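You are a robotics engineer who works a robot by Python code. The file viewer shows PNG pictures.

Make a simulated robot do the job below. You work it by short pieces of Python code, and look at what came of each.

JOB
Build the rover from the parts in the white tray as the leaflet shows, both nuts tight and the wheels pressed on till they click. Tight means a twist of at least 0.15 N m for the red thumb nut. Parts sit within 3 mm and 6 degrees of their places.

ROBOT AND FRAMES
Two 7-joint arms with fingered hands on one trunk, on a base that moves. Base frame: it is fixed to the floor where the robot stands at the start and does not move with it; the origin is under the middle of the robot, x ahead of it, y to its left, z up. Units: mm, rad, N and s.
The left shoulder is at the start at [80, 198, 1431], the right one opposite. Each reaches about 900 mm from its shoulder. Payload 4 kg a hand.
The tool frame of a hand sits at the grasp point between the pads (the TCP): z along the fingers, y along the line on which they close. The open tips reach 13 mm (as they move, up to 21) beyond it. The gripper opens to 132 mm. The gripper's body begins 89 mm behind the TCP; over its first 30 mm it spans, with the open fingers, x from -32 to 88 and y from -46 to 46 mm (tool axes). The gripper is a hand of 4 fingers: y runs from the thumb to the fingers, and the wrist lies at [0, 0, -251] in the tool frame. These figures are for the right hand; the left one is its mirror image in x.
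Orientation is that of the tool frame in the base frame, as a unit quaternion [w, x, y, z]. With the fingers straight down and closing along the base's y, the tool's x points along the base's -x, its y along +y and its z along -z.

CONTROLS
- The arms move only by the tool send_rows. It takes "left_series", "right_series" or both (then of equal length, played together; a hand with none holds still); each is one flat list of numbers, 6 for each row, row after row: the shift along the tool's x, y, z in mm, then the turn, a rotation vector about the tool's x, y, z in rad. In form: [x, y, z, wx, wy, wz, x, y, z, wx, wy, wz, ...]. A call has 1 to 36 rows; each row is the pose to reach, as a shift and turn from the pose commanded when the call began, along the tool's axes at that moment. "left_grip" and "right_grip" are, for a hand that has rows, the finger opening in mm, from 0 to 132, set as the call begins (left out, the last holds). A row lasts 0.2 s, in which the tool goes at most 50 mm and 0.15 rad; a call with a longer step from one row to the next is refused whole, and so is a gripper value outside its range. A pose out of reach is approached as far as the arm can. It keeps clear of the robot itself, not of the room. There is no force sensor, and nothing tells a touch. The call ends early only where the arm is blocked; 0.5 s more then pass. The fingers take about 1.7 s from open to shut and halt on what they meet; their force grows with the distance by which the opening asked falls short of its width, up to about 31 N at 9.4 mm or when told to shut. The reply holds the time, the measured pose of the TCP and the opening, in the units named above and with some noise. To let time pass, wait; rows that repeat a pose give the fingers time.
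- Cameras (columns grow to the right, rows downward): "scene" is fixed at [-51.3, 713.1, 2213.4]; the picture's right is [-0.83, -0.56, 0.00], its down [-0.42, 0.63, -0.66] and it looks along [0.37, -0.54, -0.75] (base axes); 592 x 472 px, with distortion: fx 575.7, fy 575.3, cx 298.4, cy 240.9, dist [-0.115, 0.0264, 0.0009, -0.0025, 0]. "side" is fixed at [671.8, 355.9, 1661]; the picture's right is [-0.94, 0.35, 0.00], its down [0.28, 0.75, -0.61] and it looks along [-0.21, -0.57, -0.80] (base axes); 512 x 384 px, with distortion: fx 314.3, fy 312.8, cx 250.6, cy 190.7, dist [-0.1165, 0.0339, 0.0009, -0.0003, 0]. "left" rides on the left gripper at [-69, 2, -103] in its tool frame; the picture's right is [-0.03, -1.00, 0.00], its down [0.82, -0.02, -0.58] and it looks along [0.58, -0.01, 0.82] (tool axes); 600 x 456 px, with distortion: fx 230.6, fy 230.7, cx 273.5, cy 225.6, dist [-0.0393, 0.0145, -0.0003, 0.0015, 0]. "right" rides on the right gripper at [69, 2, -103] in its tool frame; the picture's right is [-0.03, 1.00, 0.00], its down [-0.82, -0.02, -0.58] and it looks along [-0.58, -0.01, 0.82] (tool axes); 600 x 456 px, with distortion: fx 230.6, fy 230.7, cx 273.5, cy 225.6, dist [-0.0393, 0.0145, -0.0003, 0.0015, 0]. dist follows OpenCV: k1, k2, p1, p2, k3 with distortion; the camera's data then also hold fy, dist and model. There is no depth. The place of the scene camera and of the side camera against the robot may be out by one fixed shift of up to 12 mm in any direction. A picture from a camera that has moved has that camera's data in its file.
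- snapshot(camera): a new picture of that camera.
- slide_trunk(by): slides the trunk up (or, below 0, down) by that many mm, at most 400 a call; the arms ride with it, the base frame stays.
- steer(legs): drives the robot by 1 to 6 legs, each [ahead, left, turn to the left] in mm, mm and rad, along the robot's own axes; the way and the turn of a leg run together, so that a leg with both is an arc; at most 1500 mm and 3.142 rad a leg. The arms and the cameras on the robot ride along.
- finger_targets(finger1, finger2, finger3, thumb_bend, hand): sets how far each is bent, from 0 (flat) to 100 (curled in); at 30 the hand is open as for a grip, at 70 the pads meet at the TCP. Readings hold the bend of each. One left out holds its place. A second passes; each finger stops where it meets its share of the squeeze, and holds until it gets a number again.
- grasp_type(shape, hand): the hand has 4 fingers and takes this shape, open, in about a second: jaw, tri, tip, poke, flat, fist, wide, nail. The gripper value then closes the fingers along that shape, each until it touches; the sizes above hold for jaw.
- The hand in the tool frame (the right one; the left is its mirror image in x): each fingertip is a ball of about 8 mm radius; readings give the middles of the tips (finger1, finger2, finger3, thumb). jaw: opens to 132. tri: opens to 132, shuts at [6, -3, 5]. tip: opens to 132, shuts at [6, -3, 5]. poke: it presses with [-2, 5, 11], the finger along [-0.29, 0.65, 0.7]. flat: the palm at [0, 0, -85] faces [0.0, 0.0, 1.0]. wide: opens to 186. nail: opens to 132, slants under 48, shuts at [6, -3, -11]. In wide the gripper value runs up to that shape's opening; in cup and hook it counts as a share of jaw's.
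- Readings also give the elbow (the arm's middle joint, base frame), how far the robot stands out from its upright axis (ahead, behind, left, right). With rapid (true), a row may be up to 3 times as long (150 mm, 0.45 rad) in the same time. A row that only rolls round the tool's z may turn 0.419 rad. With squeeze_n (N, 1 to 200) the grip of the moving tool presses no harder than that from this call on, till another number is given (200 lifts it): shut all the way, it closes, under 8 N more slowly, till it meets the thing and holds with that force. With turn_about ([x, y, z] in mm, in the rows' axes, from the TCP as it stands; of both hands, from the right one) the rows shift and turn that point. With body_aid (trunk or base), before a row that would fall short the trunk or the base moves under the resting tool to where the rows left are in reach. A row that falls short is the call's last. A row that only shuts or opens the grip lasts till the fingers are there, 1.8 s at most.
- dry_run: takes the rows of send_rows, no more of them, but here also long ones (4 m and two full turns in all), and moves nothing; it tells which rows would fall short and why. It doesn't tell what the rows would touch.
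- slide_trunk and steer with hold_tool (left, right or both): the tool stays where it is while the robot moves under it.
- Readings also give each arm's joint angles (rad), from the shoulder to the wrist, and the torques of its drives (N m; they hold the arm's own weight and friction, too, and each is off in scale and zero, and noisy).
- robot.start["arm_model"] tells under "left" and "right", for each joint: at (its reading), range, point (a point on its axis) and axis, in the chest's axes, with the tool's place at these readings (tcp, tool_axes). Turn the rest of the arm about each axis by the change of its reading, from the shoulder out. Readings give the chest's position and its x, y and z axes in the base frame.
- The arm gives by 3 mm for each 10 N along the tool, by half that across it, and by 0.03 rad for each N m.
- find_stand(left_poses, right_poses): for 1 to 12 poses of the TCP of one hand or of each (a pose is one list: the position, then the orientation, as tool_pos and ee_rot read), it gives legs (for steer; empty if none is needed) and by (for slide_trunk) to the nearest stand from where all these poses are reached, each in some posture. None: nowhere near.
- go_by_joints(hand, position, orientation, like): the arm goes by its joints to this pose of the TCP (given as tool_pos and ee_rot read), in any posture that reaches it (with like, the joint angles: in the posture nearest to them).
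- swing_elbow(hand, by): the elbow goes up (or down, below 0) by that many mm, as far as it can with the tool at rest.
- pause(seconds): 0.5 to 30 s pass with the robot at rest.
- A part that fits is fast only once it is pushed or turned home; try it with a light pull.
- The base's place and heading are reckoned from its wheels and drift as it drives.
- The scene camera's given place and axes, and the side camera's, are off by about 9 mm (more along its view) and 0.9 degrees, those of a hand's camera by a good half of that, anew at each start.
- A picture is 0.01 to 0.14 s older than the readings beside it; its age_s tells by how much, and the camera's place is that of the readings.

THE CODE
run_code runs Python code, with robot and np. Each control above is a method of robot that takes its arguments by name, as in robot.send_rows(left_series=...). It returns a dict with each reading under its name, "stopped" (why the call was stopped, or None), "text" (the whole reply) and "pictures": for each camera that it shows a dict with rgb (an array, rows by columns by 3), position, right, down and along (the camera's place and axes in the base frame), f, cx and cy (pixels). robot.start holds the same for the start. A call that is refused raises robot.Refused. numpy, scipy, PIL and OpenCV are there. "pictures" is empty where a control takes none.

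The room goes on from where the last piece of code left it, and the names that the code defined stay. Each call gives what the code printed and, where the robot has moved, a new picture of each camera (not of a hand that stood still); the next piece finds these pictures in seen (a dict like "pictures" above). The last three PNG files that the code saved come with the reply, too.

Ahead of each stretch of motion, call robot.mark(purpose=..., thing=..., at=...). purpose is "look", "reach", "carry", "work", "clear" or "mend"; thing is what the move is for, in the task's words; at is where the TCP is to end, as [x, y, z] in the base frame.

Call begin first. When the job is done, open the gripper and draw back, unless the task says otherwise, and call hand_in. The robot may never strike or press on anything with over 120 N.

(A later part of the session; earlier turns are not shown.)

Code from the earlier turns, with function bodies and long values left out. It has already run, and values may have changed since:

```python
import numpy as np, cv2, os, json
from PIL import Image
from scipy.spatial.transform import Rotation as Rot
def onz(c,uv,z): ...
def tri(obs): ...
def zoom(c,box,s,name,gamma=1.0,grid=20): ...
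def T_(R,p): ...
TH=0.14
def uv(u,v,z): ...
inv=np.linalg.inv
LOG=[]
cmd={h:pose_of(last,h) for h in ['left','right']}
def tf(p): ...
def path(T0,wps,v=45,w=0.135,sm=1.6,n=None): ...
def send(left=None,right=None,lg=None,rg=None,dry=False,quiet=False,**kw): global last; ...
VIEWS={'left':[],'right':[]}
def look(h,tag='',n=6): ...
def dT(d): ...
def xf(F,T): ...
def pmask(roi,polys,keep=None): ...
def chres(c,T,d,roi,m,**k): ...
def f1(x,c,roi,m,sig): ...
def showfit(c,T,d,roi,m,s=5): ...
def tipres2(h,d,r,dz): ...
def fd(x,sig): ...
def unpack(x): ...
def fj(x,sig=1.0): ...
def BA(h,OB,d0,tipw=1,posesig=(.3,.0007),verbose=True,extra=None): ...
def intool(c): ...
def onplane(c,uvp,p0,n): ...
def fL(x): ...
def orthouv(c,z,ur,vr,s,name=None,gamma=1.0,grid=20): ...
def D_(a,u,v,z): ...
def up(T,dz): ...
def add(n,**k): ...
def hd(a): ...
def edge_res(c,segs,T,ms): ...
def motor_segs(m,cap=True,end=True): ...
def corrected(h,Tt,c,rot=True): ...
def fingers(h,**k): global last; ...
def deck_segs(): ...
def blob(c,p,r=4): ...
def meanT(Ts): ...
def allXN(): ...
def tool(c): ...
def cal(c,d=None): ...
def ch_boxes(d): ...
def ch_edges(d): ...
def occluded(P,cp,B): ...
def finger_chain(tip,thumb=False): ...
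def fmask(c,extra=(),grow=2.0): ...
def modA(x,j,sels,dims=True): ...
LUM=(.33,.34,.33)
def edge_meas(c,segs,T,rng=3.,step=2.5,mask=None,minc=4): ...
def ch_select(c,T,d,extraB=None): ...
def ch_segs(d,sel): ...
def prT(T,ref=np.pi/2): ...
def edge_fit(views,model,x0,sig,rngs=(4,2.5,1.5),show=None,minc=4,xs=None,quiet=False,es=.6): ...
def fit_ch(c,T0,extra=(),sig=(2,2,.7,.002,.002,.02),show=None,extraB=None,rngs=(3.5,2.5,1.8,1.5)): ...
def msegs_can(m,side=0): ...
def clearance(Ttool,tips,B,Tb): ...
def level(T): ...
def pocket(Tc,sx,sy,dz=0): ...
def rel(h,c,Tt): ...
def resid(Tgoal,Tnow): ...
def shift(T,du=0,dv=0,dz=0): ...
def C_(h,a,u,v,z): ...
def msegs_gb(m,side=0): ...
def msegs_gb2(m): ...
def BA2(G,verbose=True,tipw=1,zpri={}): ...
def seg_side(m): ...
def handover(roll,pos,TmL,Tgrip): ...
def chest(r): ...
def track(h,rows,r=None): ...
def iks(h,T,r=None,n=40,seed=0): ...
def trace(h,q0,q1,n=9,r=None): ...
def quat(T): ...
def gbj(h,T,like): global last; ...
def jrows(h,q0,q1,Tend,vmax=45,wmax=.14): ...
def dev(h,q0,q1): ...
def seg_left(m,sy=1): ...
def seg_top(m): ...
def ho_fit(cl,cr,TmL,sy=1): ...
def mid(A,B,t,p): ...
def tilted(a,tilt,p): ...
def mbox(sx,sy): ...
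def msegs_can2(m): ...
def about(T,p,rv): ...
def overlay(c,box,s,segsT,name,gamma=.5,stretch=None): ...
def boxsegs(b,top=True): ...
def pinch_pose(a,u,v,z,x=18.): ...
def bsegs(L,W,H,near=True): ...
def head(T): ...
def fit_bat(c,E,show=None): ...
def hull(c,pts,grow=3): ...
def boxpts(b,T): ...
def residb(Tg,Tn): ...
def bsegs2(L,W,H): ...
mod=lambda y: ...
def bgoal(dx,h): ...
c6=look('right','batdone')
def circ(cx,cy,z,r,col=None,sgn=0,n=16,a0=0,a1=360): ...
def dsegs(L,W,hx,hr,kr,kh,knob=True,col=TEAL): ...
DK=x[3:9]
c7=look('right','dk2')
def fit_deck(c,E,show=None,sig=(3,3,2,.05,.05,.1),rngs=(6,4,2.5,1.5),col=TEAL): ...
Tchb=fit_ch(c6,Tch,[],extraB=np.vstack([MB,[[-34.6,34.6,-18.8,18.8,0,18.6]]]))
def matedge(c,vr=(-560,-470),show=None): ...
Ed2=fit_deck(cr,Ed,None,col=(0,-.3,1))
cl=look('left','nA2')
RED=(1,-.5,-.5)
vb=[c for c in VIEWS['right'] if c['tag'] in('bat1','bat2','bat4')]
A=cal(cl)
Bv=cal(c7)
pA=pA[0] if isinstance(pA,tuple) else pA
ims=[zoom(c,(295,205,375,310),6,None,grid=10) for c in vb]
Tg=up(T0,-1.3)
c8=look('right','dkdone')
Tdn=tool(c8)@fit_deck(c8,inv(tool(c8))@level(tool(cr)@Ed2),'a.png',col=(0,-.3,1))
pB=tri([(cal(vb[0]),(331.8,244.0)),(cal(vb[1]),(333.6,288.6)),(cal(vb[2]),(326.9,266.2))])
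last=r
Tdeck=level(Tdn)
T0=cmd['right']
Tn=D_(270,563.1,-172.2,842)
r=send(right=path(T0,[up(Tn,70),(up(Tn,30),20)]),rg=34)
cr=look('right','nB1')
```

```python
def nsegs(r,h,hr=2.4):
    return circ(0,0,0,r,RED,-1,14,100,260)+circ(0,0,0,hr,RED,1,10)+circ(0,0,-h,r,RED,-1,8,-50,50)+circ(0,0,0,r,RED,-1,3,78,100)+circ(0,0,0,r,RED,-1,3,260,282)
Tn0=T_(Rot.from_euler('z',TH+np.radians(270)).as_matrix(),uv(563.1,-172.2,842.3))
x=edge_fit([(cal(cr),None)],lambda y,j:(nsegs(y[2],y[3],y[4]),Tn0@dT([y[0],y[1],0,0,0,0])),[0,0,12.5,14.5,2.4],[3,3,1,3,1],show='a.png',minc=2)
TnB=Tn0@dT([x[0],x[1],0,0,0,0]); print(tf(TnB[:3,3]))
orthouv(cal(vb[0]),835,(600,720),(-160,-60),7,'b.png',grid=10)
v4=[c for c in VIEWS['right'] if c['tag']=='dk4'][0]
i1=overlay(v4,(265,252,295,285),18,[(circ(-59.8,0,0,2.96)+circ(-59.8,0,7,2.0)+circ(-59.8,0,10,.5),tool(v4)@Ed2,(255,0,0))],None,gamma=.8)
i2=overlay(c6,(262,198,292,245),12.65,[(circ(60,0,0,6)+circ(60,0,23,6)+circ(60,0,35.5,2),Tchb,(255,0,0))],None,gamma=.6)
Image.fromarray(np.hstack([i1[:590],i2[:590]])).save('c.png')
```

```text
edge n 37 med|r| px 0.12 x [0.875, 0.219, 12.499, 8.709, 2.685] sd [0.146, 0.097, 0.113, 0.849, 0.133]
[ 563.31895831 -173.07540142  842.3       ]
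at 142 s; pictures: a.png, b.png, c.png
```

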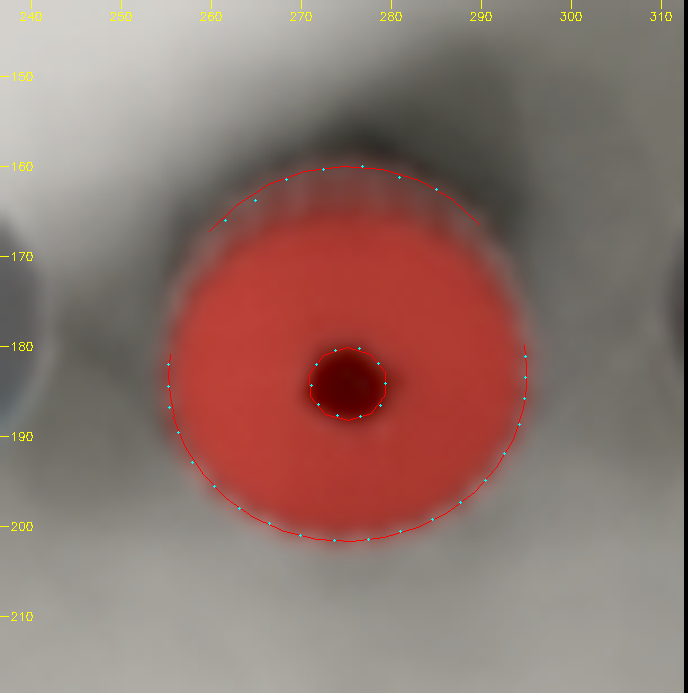

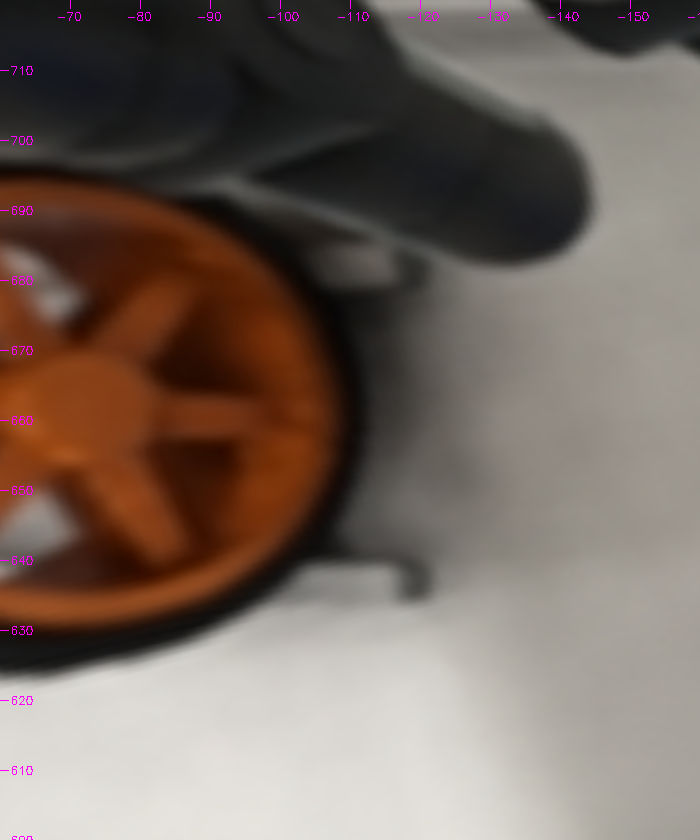

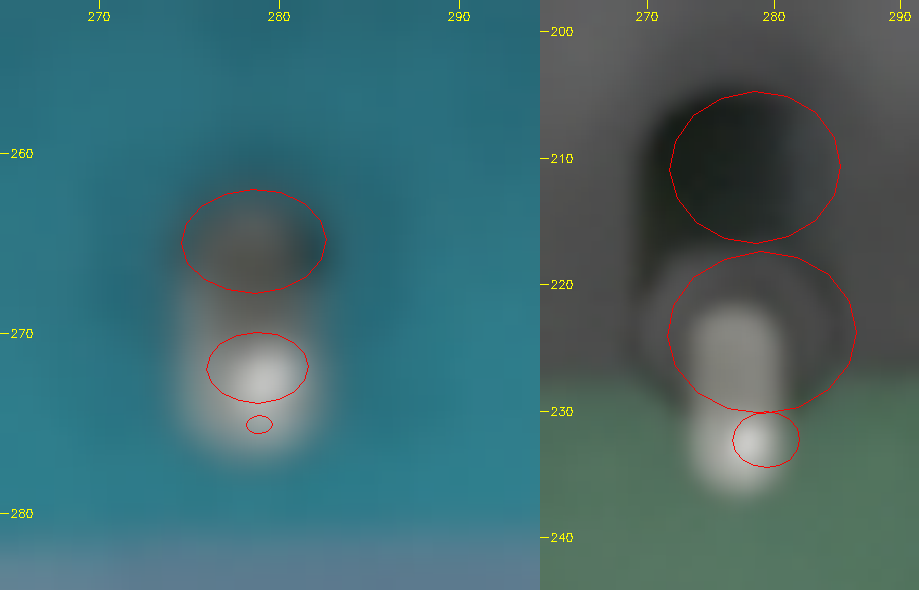

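```python
p=tf(TnB[:3,3]); Tng=pinch_pose(270,p[0],p[1],842.3-3.8+5.1,x=18.7)
Tg=rel('right',cr,Tng); T0=cmd['right']
r=send(right=path(T0,[(up(Tg,14),12),(Tg,7)]))
c9=look('right','nB2')
def nsegs2(r,hr=2.65): return circ(0,0,0,r,RED,-1,14,100,260)+circ(0,0,0,hr,RED,1,10)+circ(0,0,0,r,RED,-1,3,78,100)+circ(0,0,0,r,RED,-1,3,260,282)
def fit_nut(c,E,show=None,sig=(3,3,2,.001,.001),rngs=(4,2.5,1.5)):
    x=edge_fit([(intool(c),fmask(c,grow=0))],lambda y,j:(nsegs2(12.5),E@dT([y[0],y[1],y[2],y[3],y[4],0])),np.zeros(5),sig,show=show,minc=2,rngs=rngs); return E@dT([x[0],x[1],x[2],x[3],x[4],0])
En=inv(tool(c9))@TnB; print(En[:3,3].round(2))
En=fit_nut(c9,En,'a.png',sig=(3,3,.7,.001,.001)); print(En[:3,3].round(2))
```

```text
right uvz [ 563.2 -153.7  844.5] meas-cmd [-0.6  0.3  1.3] [-0.002  0.002 -0.003] open 33.4 q [-0.58, 0.13, 0.41, 1.04, 0.62, -1.92, -1.93] tau [-0.83, 11.7, 9.59, 6.16, -0.11, -0.02, -0.05]
t 143.8 stopped None [] trunk [-833.0, 7.0]
[19.57  0.42  0.95]
edge n 30 med|r| px 0.08 x [-0.117, 0.462, 0.195, 0.0, -0.0] sd [0.313, 0.082, 0.527, 0.001, 0.001]
[19.45 -0.04  0.75]
at 144 s; pictures: scene, right, side, a.png
```

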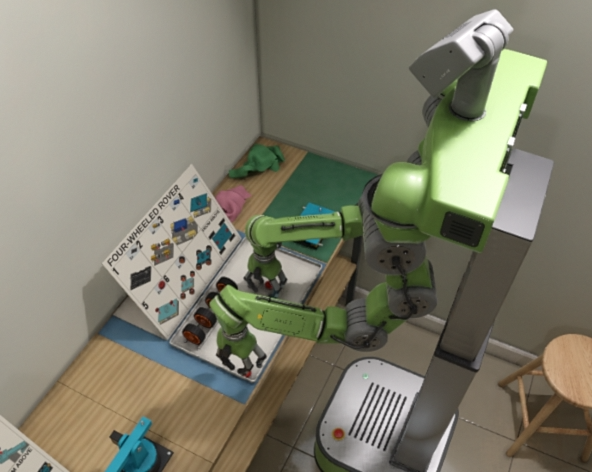

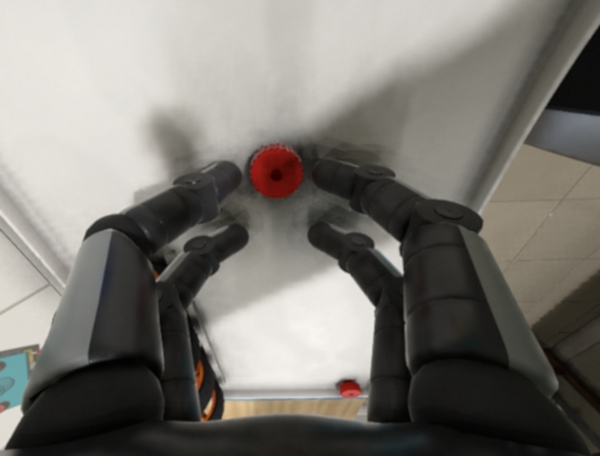

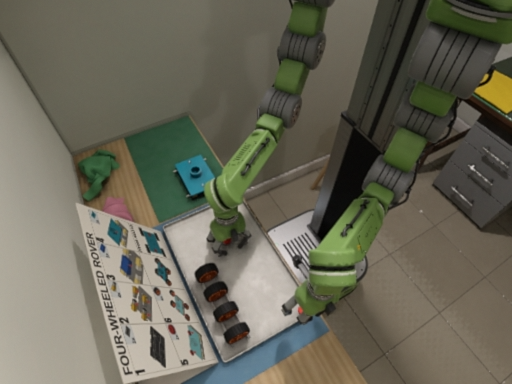

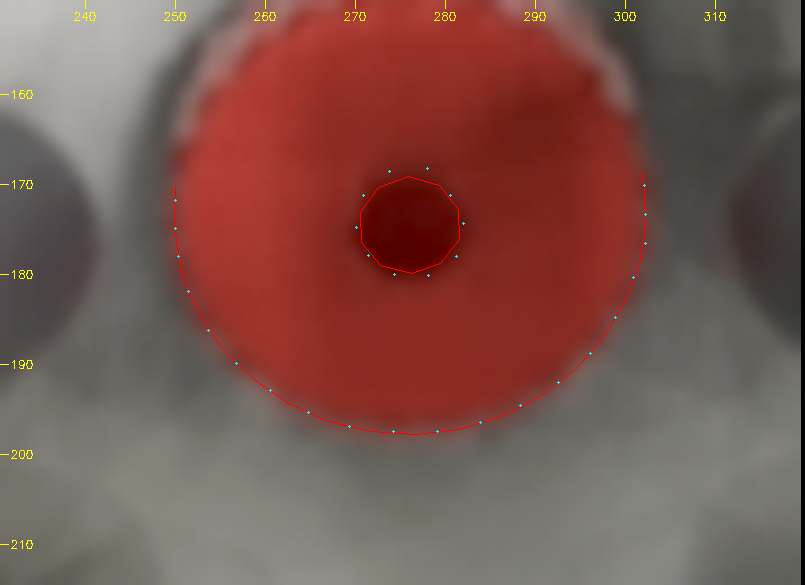

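```python
fingers('right',finger1=72,thumb_bend=63.3,finger2=17,finger3=17)
c10=look('right','nB3')
En=fit_nut(c10,En,'a.png',sig=(3,3,.7,.001,.001)); print(En[:3,3].round(2))
```

```text
right uvz [ 563.3 -153.7  844.5] meas-cmd [-0.5  0.3  1.3] [-0.002  0.002 -0.003] open 22.8 q [-0.58, 0.13, 0.41, 1.04, 0.62, -1.92, -1.93] tau [-0.69, 12.12, 9.74, 6.1, -0.06, -0.1, -0.02]
t 145.1 stopped None [] trunk [-833.0, 7.0]
[[18.0, 18.1, 6.7], [-17.5, 56.2, 6.7], [-18.2, -56.4, 6.0], [18.1, -19.7, 5.3]] [64.0, 41.0, 41.0, 62.0]
edge n 22 med|r| px 0.2 x [-0.351, 1.381, 0.131, 0.0, 0.0] sd [0.376, 0.141, 0.646, 0.001, 0.001]
[19.09 -1.42  0.62]
at 145 s; pictures: scene, right, side, a.png
```

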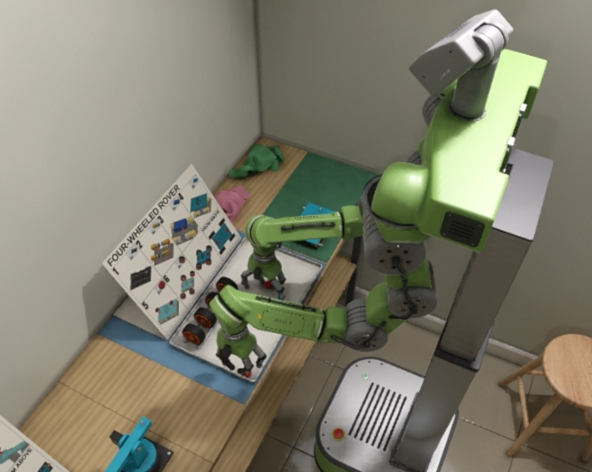

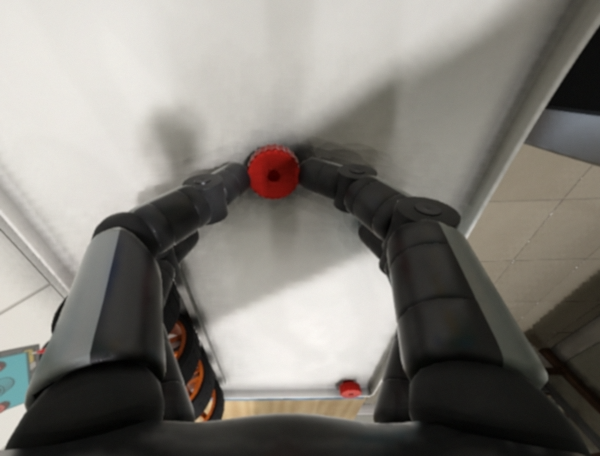

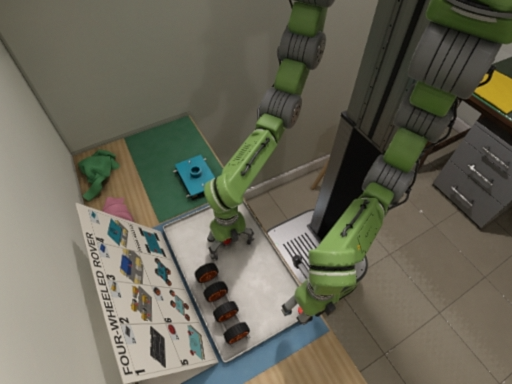

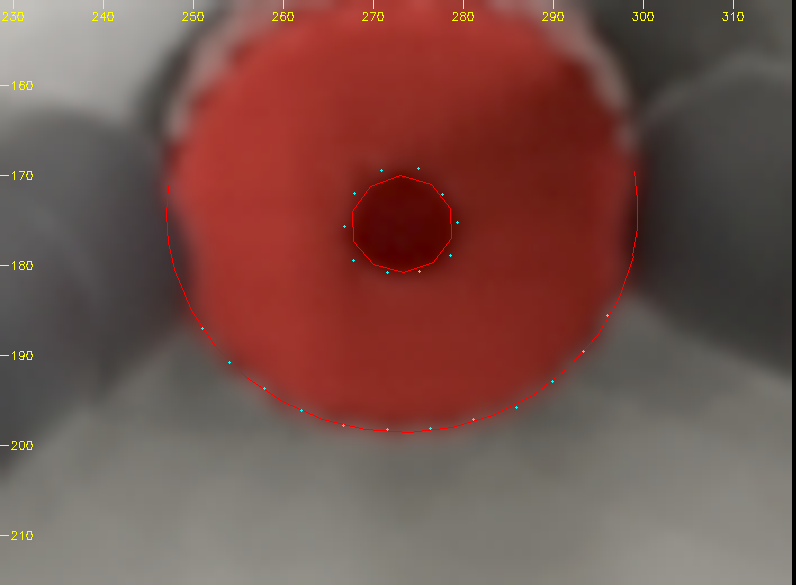

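```python
studR=(Tdeck@np.array([59.85,0,0,1]))[:3]; studL=(Tdeck@np.array([-59.85,0,0,1]))[:3]; print(tf(studR),tf(studL))
def nut_pose(a,p,ztop,En): 
    T=D_(a,0,0,0); T[:3,3]=np.array([p[0],p[1],ztop])-T[:3,:3]@En[:3,3]; return T
# j7 range at the right stud
Th=nut_pose(278,studR,855.5+10.5+14.5+6,En)
robot.mark(purpose='carry',thing='red thumb nut',at=up(Th,-10)[:3,3].tolist())
T0=cmd['right']
rows=path(T0,[(up(T0,8),7),(up(T0,58),25),(up(Th,20),42),(Th,10)])
r=send(right=rows); print(r['right_fingertips'],r['right_bend'])
cr=look('right','nB4')
En=fit_nut(cr,En,'a.png',sig=(3,3,.7,.001,.001)); print(En[:3,3].round(2))
zoom(cr,(200,100,360,260),5,'b.png',gamma=.9)
```

```text
[ 549.13446895 -504.20073569  855.56135359] [ 548.70510522 -384.50150575  855.56135359]
right uvz [ 544.7 -485.2  887. ] meas-cmd [-0.3  0.3 -0.1] [0.003 0.006 0.001] open 22.2 q [0.24, -0.18, 0.53, 1.44, 0.81, -2.25, -2.71] tau [-0.3, 8.76, 8.48, 5.93, -0.11, 0.0, -0.09]
t 148.6 stopped None [] trunk [-833.0, 7.0]
[[18.3, 18.7, 5.7], [-17.5, 61.4, 4.7], [-17.5, -61.2, 4.8], [17.9, -18.2, 5.1]] [63.0, 38.0, 38.0, 63.0]
edge n 22 med|r| px 0.17 x [0.239, -1.579, 0.162, 0.0, 0.0] sd [0.352, 0.127, 0.633, 0.001, 0.001]
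[19.34  0.16  0.46]
at 149 s; pictures: scene, right, side, a.png, b.png
```

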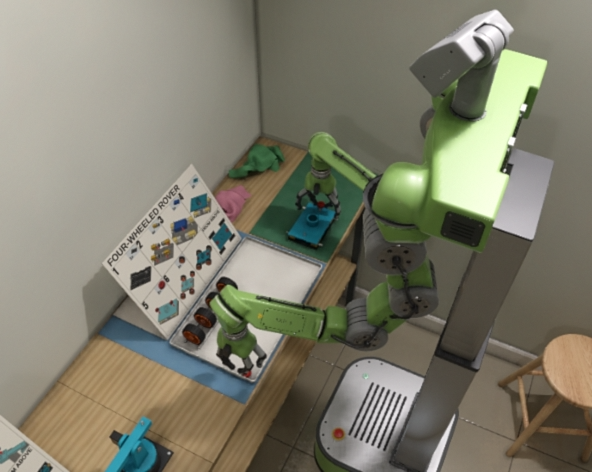

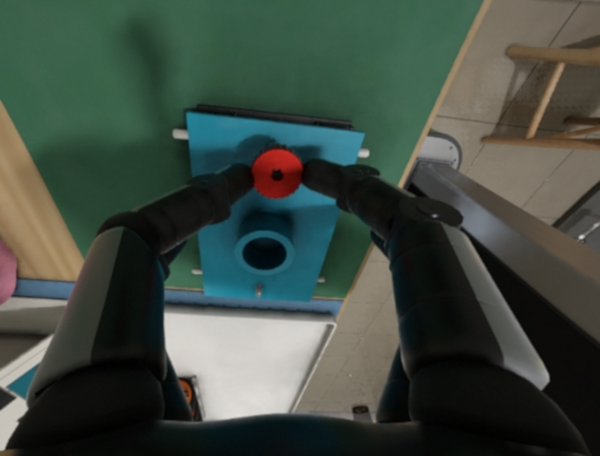

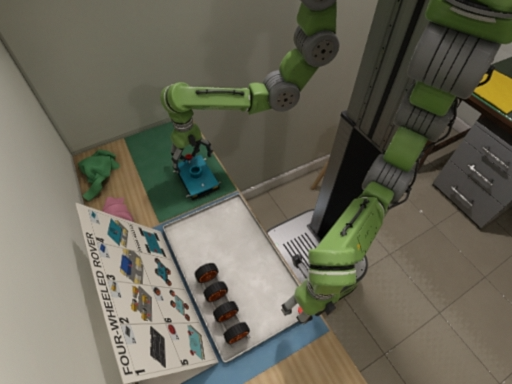

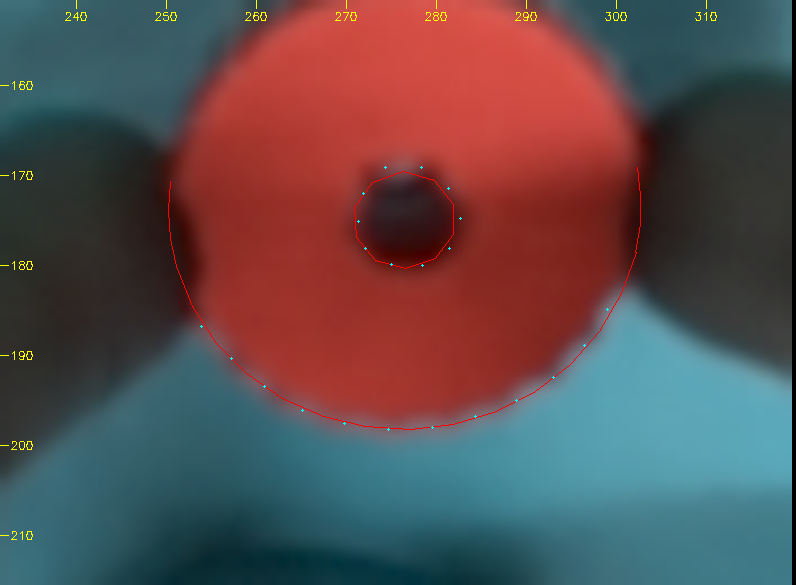

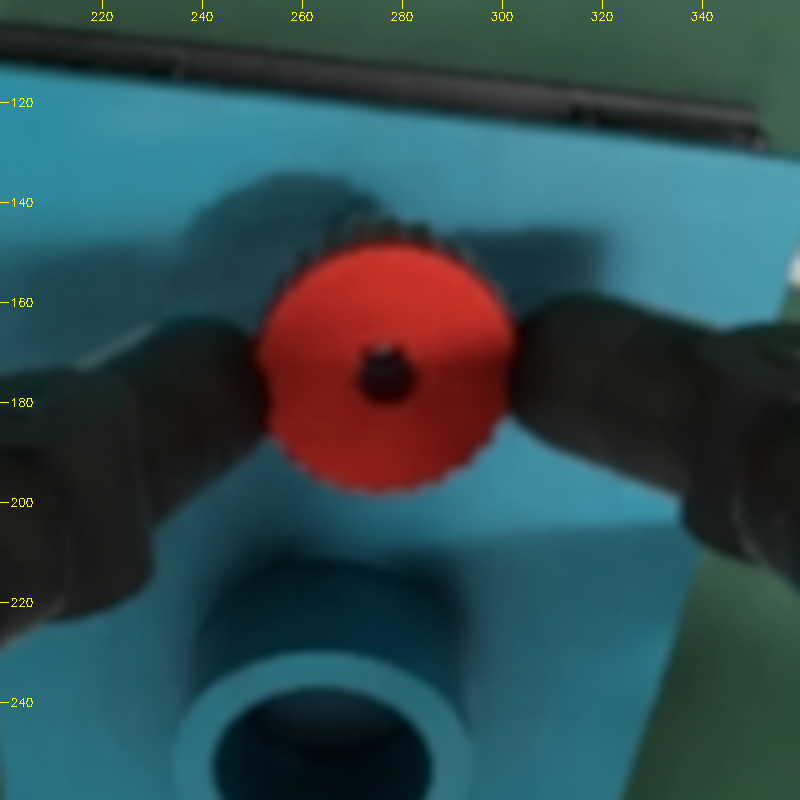

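```python
ims=[zoom(c,(243,135,311,205),6.5,None,gamma=.6,grid=10) for c in (c9,c10,cr)]; Image.fromarray(np.hstack(ims)).save('a.png')
def dsegs_nh(near=False,col=(0,-.3,1)):
    L,W,hx,hr,kr,kh=DK; l,w=L/2,W/2; m=2
    return [((-l+m,w,0),(l-m,w,0),col,(0,-1,0)),((-l+m,-w,0),(l-m,-w,0),col,(0,1,0)),((-l,-w+m,0),(-l,w-m,0),(-1,1,0),(1,0,0)),((l,-w+m,0),(l,w-m,0),LUM,(-1,0,0))]+circ(0,0,kh,kr,LUM,1,20)
def fit_deckw(c,T,extra=(),show=None,sig=(3,3,1,.004,.004,.05),rngs=(6,4,2.5,1.5)):
    x=edge_fit([(cal(c),fmask(c,extra))],lambda y,j:(dsegs_nh(),T@dT(y)),np.zeros(6),sig,show=show,rngs=rngs,minc=2); return T@dT(x)
Tdn=fit_deckw(cr,Tdeck,show='b.png'); sR=(Tdn@np.array([59.85,0,10,1]))[:3]; print(tf(sR), 'stud top in tool',(inv(tool(cr))@np.r_[sR,1])[:3].round(2))
```

```text
edge n 233 med|r| px 0.14 x [-0.355, -0.633, -1.54, 0.001, 0.003, 0.001] sd [0.06, 0.056, 0.12, 0.002, 0.001, 0.001]
[ 548.52387588 -503.87504557  863.85623653] stud top in tool [19.04 -0.97 23.22]
at 149 s; pictures: a.png, b.png
```

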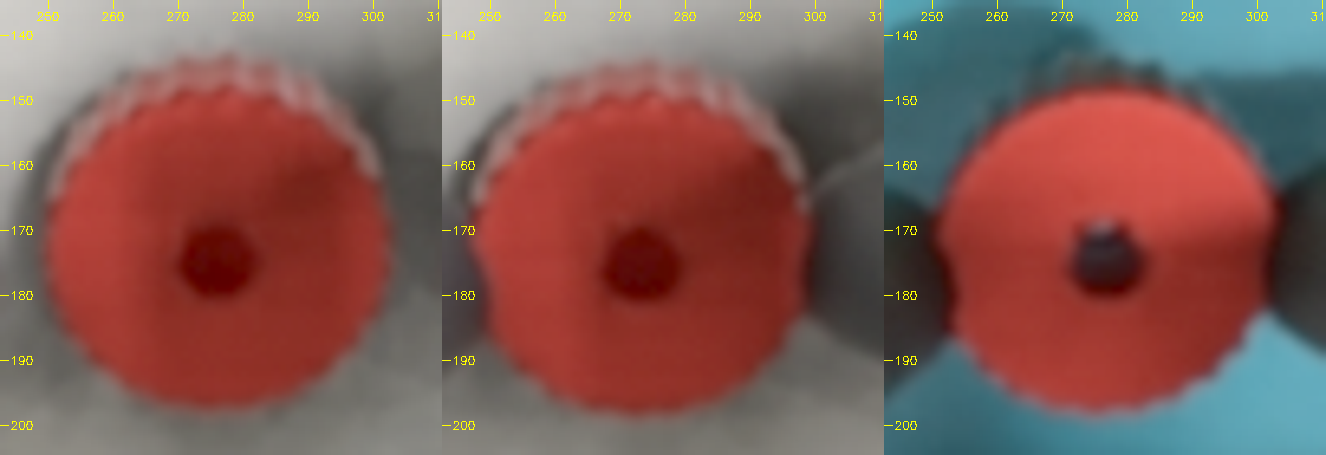

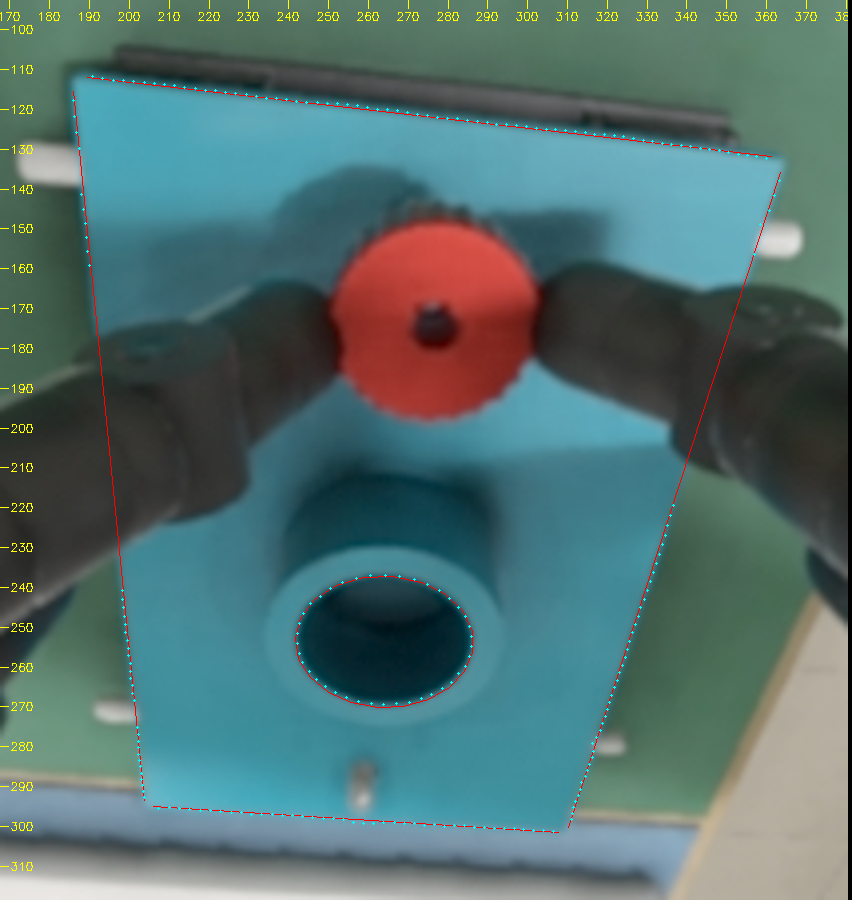

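```python
fingers('right',finger2=17,finger3=17)
T0=cmd['right']
Tg=T0@T_(np.eye(3),[-0.3,-1.1,0]); Tg=up(Tg,-11.2)
r=send(right=path(T0,[(up(Tg,7),4),(Tg,3)])+[Tg]); print(r['right_fingertips'])
cr=look('right','nB5')
En2=fit_nut(cr,En,None,sig=(3,3,.7,.001,.001)); print(En2[:3,3].round(2))
Tdn=fit_deckw(cr,Tdn); print(tf(Tdn[:3,3]),head(Tdn),'stud top in tool',(inv(tool(cr))@Tdn@np.array([59.85,0,10,1]))[:3].round(2))
zoom(cr,(200,100,360,260),5,'b.png',gamma=.9)
```

```text
right uvz [ 544.7 -485.2  886.9] meas-cmd [-0.3  0.3 -0.2] [0.003 0.006 0.001] open 21.9 q [0.24, -0.18, 0.53, 1.44, 0.81, -2.25, -2.71] tau [-0.71, 8.33, 8.87, 6.23, -0.07, -0.08, -0.01]
t 149.6 stopped None [] trunk [-833.0, 7.0]
[[18.0, 20.7, 7.8], [-17.7, 74.5, 2.4], [-17.6, -72.8, 2.5], [16.8, -16.5, 4.5]] [62.0, 30.0, 31.0, 63.0]
right uvz [ 545.9 -484.9  876.2] meas-cmd [-0.2  0.1  0.3] [0.004 0.007 0.001] open 25.4 q [0.24, -0.17, 0.5, 1.43, 0.78, -2.2, -2.74] tau [-0.4, 8.32, 9.05, 6.55, 0.11, 0.04, -0.03]
t 151.5 stopped None [] trunk [-833.0, 7.0]
[[18.3, 15.5, 5.0], [-17.5, 78.0, 1.3], [-18.3, -77.4, 3.0], [20.9, -25.0, 8.7]]
edge n 14 med|r| px 0.27 x [1.443, 3.952, 0.002, 0.0, 0.0] sd [0.389, 0.186, 0.683, 0.001, 0.001]
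[20.76 -3.8   0.46]
edge n 248 med|r| px 0.18 x [0.486, 0.473, 0.429, -0.002, 0.003, 0.001] sd [0.061, 0.055, 0.106, 0.002, 0.001, 0.001]
[ 548.7598704  -444.48381027  854.44990186] 270.3028184302525 stud top in tool [18.9  -0.75 12.36]
at 152 s; pictures: scene, right, side, b.png
```

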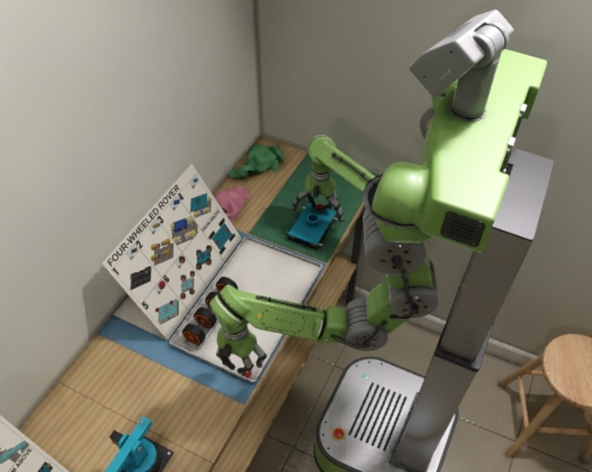

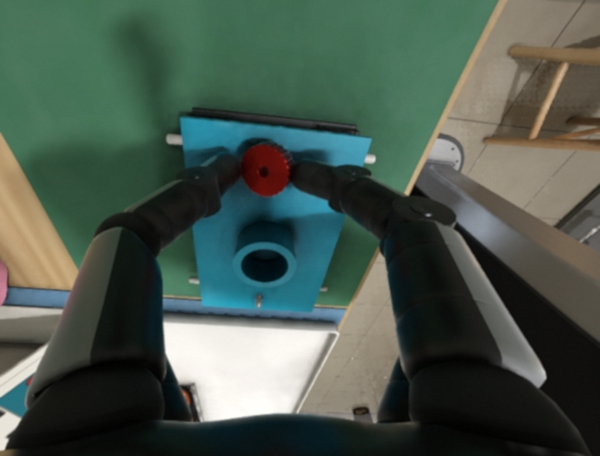

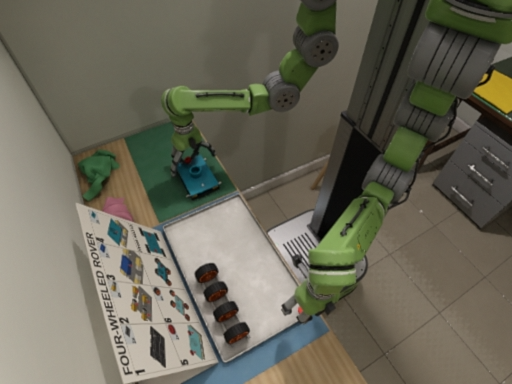

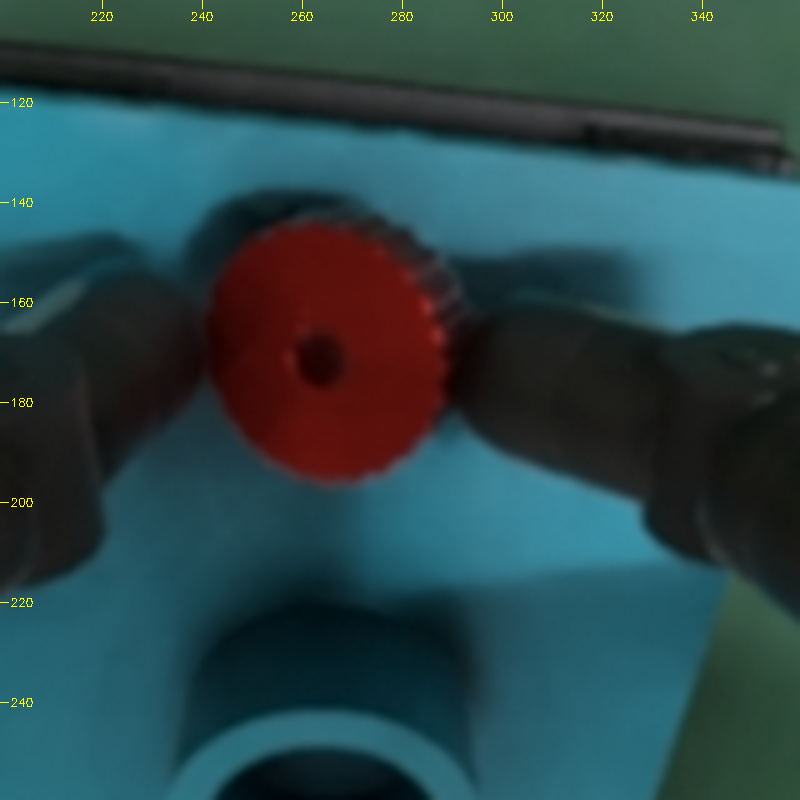

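```python
print(last['right_bend'],last['right_fingertips'],last['right_opening'])
for L in LOG[-6:]: print(L['r']['time'] if 'time' in L['r'] else '',L['r']['right_bend'],L['r']['right_fingertips'])
zoom(cr,(0,100,600,456),2.4,'a.png',gamma=.6,grid=0)
zoom(VIEWS['right'][-2],(0,100,600,456),2.4,'b.png',gamma=.6,grid=0)
print(robot.start['text'][:3000])
```

```text
[66.0, 27.0, 27.0, 63.0] [[18.3, 15.5, 5.0], [-17.5, 78.0, 1.3], [-18.3, -77.4, 3.0], [20.9, -25.0, 8.7]] 25.4
135.9 [65.0, 65.0, 65.0, 64.0] [[17.9, 15.6, 4.3], [-18.3, 16.1, 4.1], [-18.2, -16.4, 5.6], [19.6, -16.6, 4.1]]
138.8 [57.0, 57.0, 57.0, 57.0] [[18.1, 29.4, 7.0], [-17.9, 29.2, 5.3], [-18.3, -29.2, 5.1], [19.5, -28.8, 4.6]]
142.2 [60.0, 60.0, 60.0, 59.0] [[18.2, 23.5, 5.2], [-18.3, 24.3, 4.6], [-17.4, -23.9, 5.7], [19.5, -24.7, 4.9]]
143.8 [60.0, 60.0, 60.0, 60.0] [[17.5, 24.4, 5.0], [-18.8, 25.0, 5.1], [-18.1, -24.5, 4.4], [19.5, -24.7, 4.9]]
148.6 [63.0, 38.0, 38.0, 63.0] [[18.3, 18.7, 5.7], [-17.5, 61.4, 4.7], [-17.5, -61.2, 4.8], [17.9, -18.2, 5.1]]
151.5 [66.0, 27.0, 27.0, 63.0] [[18.3, 15.5, 5.0], [-17.5, 78.0, 1.3], [-18.3, -77.4, 3.0], [20.9, -25.0, 8.7]]
time: 0.0
left_tool_pos: [613.0, 165.6, 1022.3]
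left_ee_rot: [-0.001, 0.0, 1.0, 0.0]
left_opening: 131.8
left_shape: jaw
left_bend: [30.0, 30.0, 30.0, 30.0]
left_fingertips: [[-18.5, 74.0, 4.6], [17.7, 73.8, 4.4], [19.0, -74.2, 4.9], [-18.0, -74.4, 4.7]]
left_joint angles: [-0.061, 0.431, 0.562, 0.89, 2.225, 2.409, -2.428]
left_joint torques: [0.29, 16.77, 12.48, 6.84, -0.02, -0.04, -0.17]
left_elbow: [309.5, 186.8, 1213.6]
right_tool_pos: [359.3, -285.6, 1023.8]
right_ee_rot: [-0.001, 0.0, 1.0, 0.001]
right_opening: 131.9
right_shape: jaw
right_bend: [30.0, 30.0, 30.0, 30.0]
right_fingertips: [[17.5, 73.9, 4.6], [-17.9, 73.2, 5.2], [-17.7, -74.4, 4.5], [17.8, -73.9, 5.5]]
right_joint angles: [0.305, -0.689, 1.171, 1.564, 1.902, 2.801, 0.026]
right_joint torques: [-0.53, 4.46, 8.9, 5.85, -0.07, -0.11, -0.03]
right_elbow: [81.4, -195.4, 1168.6]
trunk travel left (down, up): [-840.0, 0.0]
robot x, y, heading: [-0.7, -0.4, -0.001]
stands out: [708.0, 275.0, 275.0, 368.0]
chest position: [2.8, -0.9, 1430.4]
chest axes: [[1.0, 0.0, -0.0021], [0.0, 1.0, 0.0002], [0.0021, -0.0002, 1.0]]
at 152 s; pictures: a.png, b.png
```

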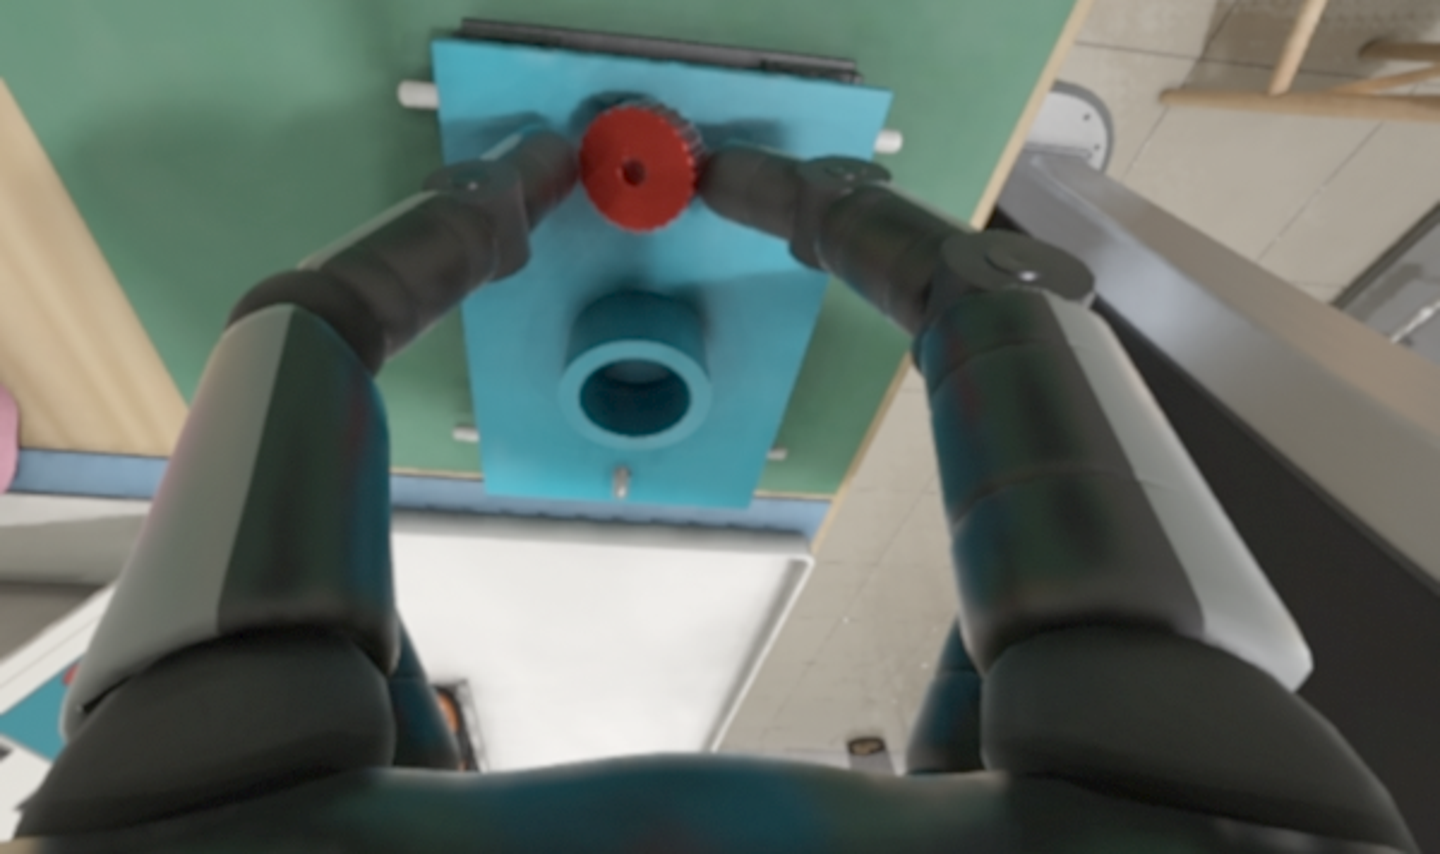

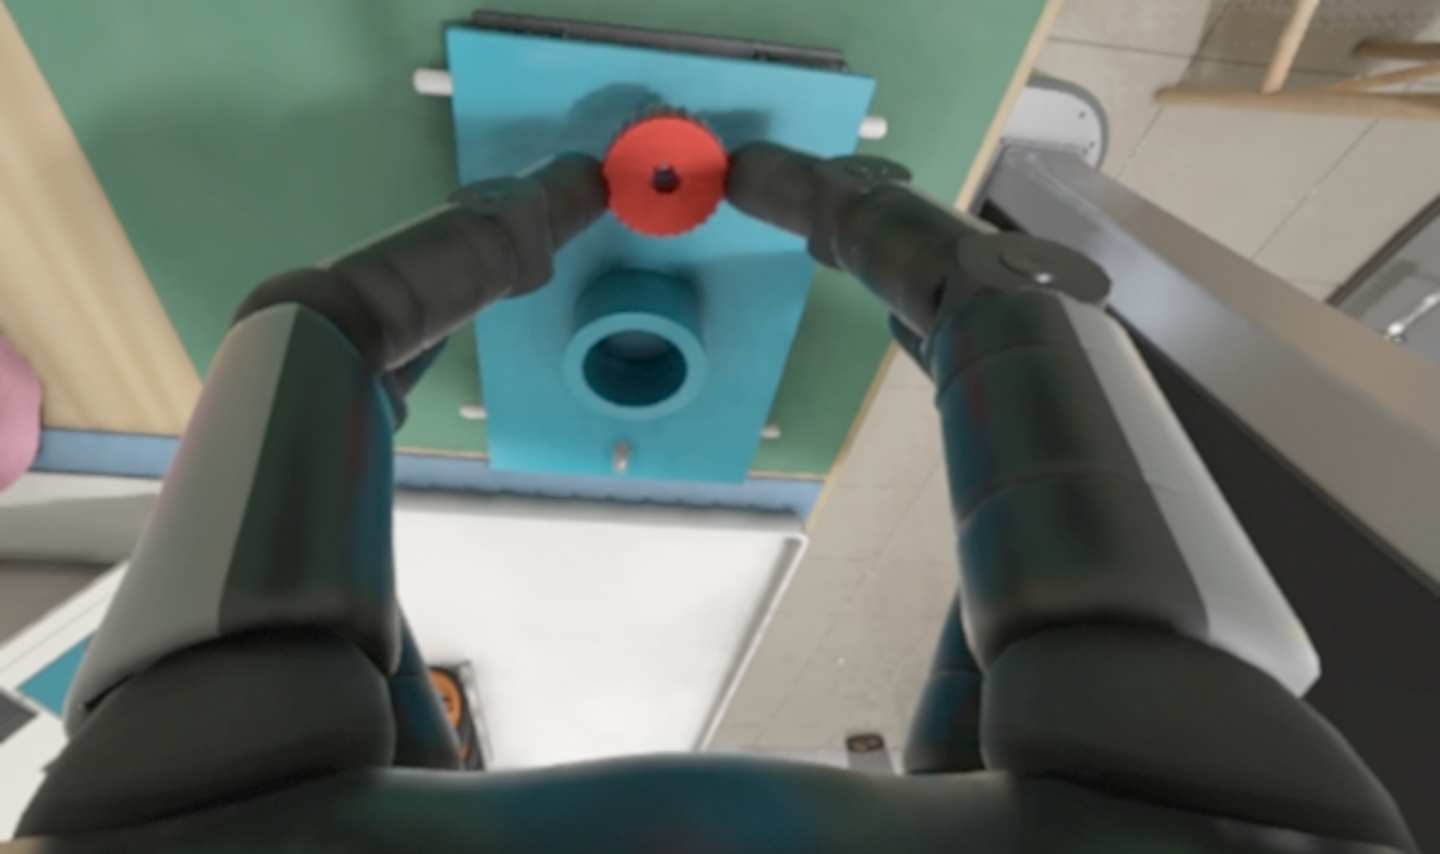

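```python
def nfull(r=12.5,hr=2.7): return circ(0,0,0,r,RED,-1,28)+circ(0,0,0,hr,RED,1,10)
def fit_nut5(c,E,xs=None,show=None,rngs=(5,3,2,1.5),sig=(5,5,4,.4,.4),mask=None,hole=True):
    mod=lambda y:E@dT([y[0],y[1],y[2],y[3],y[4],0])
    x=edge_fit([(intool(c),mask)],lambda y,j:(nfull() if hole else nfull()[:28],mod(y)),np.zeros(5),sig,show=show,minc=3,rngs=rngs,xs=xs); return mod(x)
E4=fit_nut5(VIEWS['right'][-2],En); print('before',E4[:3,3].round(2),E4[:3,2].round(3))
for s in (-.3,.3):
    E5=fit_nut5(cr,En,xs=[2,5.5,0,s,0],show='a%d.png'%(s>0)); print('now',E5[:3,3].round(2),E5[:3,2].round(3),'bottom',(E5@np.array([0,0,-14.5,1]))[:3].round(1))
```

```text
edge n 62 med|r| px 0.11 x [-0.01, -0.171, -0.375, 0.067, 0.037] sd [0.283, 0.065, 0.731, 0.024, 0.028]
before [19.33  0.33  0.83] [ 0.037  0.065 -0.997]
edge n 66 med|r| px 0.14 x [1.552, 5.975, -1.162, -0.363, 0.126] sd [0.242, 0.061, 0.61, 0.019, 0.019]
now [20.86 -5.82  1.63] [ 0.121 -0.356 -0.927] bottom [19.1 -0.7 15.1]
edge n 59 med|r| px 0.21 x [2.066, 4.994, -1.447, 0.482, 0.601] sd [0.263, 0.078, 0.615, 0.021, 0.02]
now [21.38 -4.85  1.91] [ 0.547  0.432 -0.718] bottom [ 13.5 -11.1  12.3]
at 152 s; pictures: a0.png, a1.png
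```

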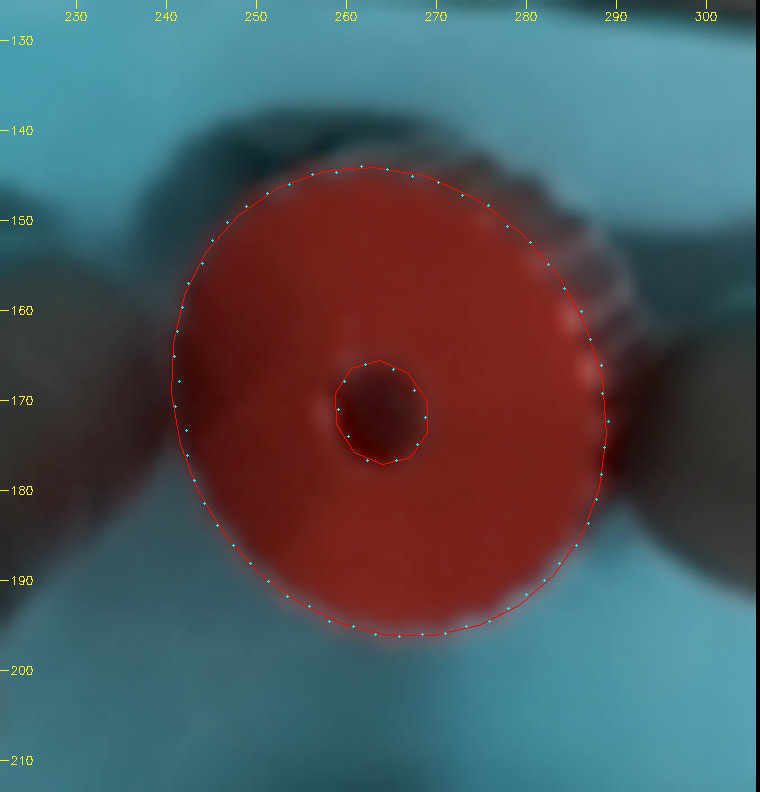

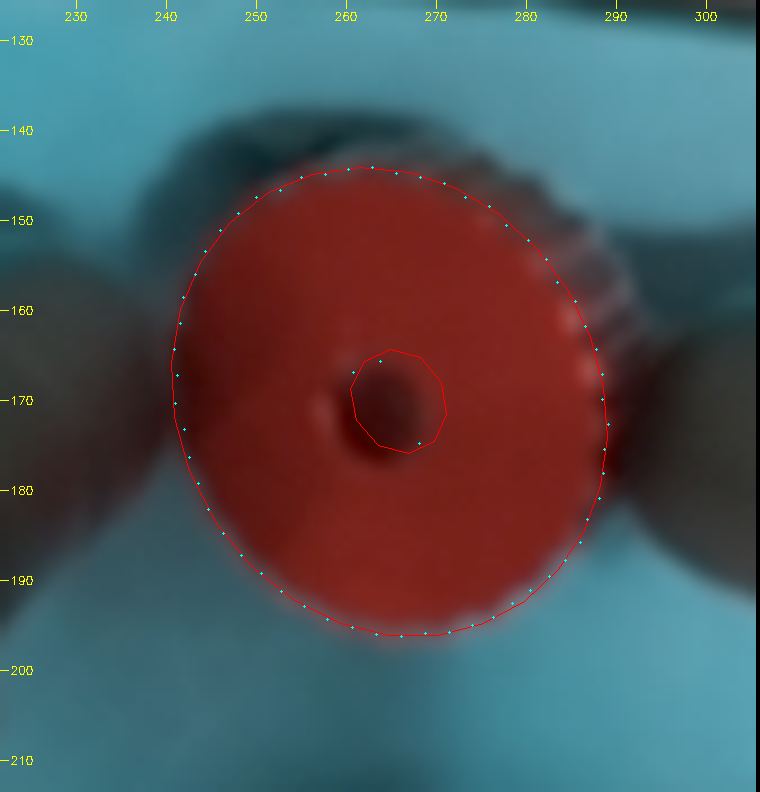

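```python
robot.mark(purpose='mend',thing='red thumb nut',at=cmd['right'][:3,3].tolist())
fingers('right',thumb_bend=64.5)
cr=look('right','nB6')
zoom(cr,(200,100,360,260),5,'b.png',gamma=.8)
```

```text
right uvz [ 544.6 -485.1  877.6] meas-cmd [-1.5 -0.1  1.7] [-0.003  0.003  0.001] open 20.5 q [0.24, -0.17, 0.5, 1.44, 0.77, -2.2, -2.74] tau [-0.57, 8.63, 7.96, 5.43, -0.01, 0.18, -0.04]
t 152.9 stopped None [] trunk [-833.0, 7.0]
[[18.0, 14.3, 4.5], [-18.1, 87.6, -1.0], [-18.2, -87.1, -1.1], [18.4, -21.3, 4.8]] [66.0, 17.0, 18.0, 62.0]
at 153 s; pictures: scene, right, side, b.png
```

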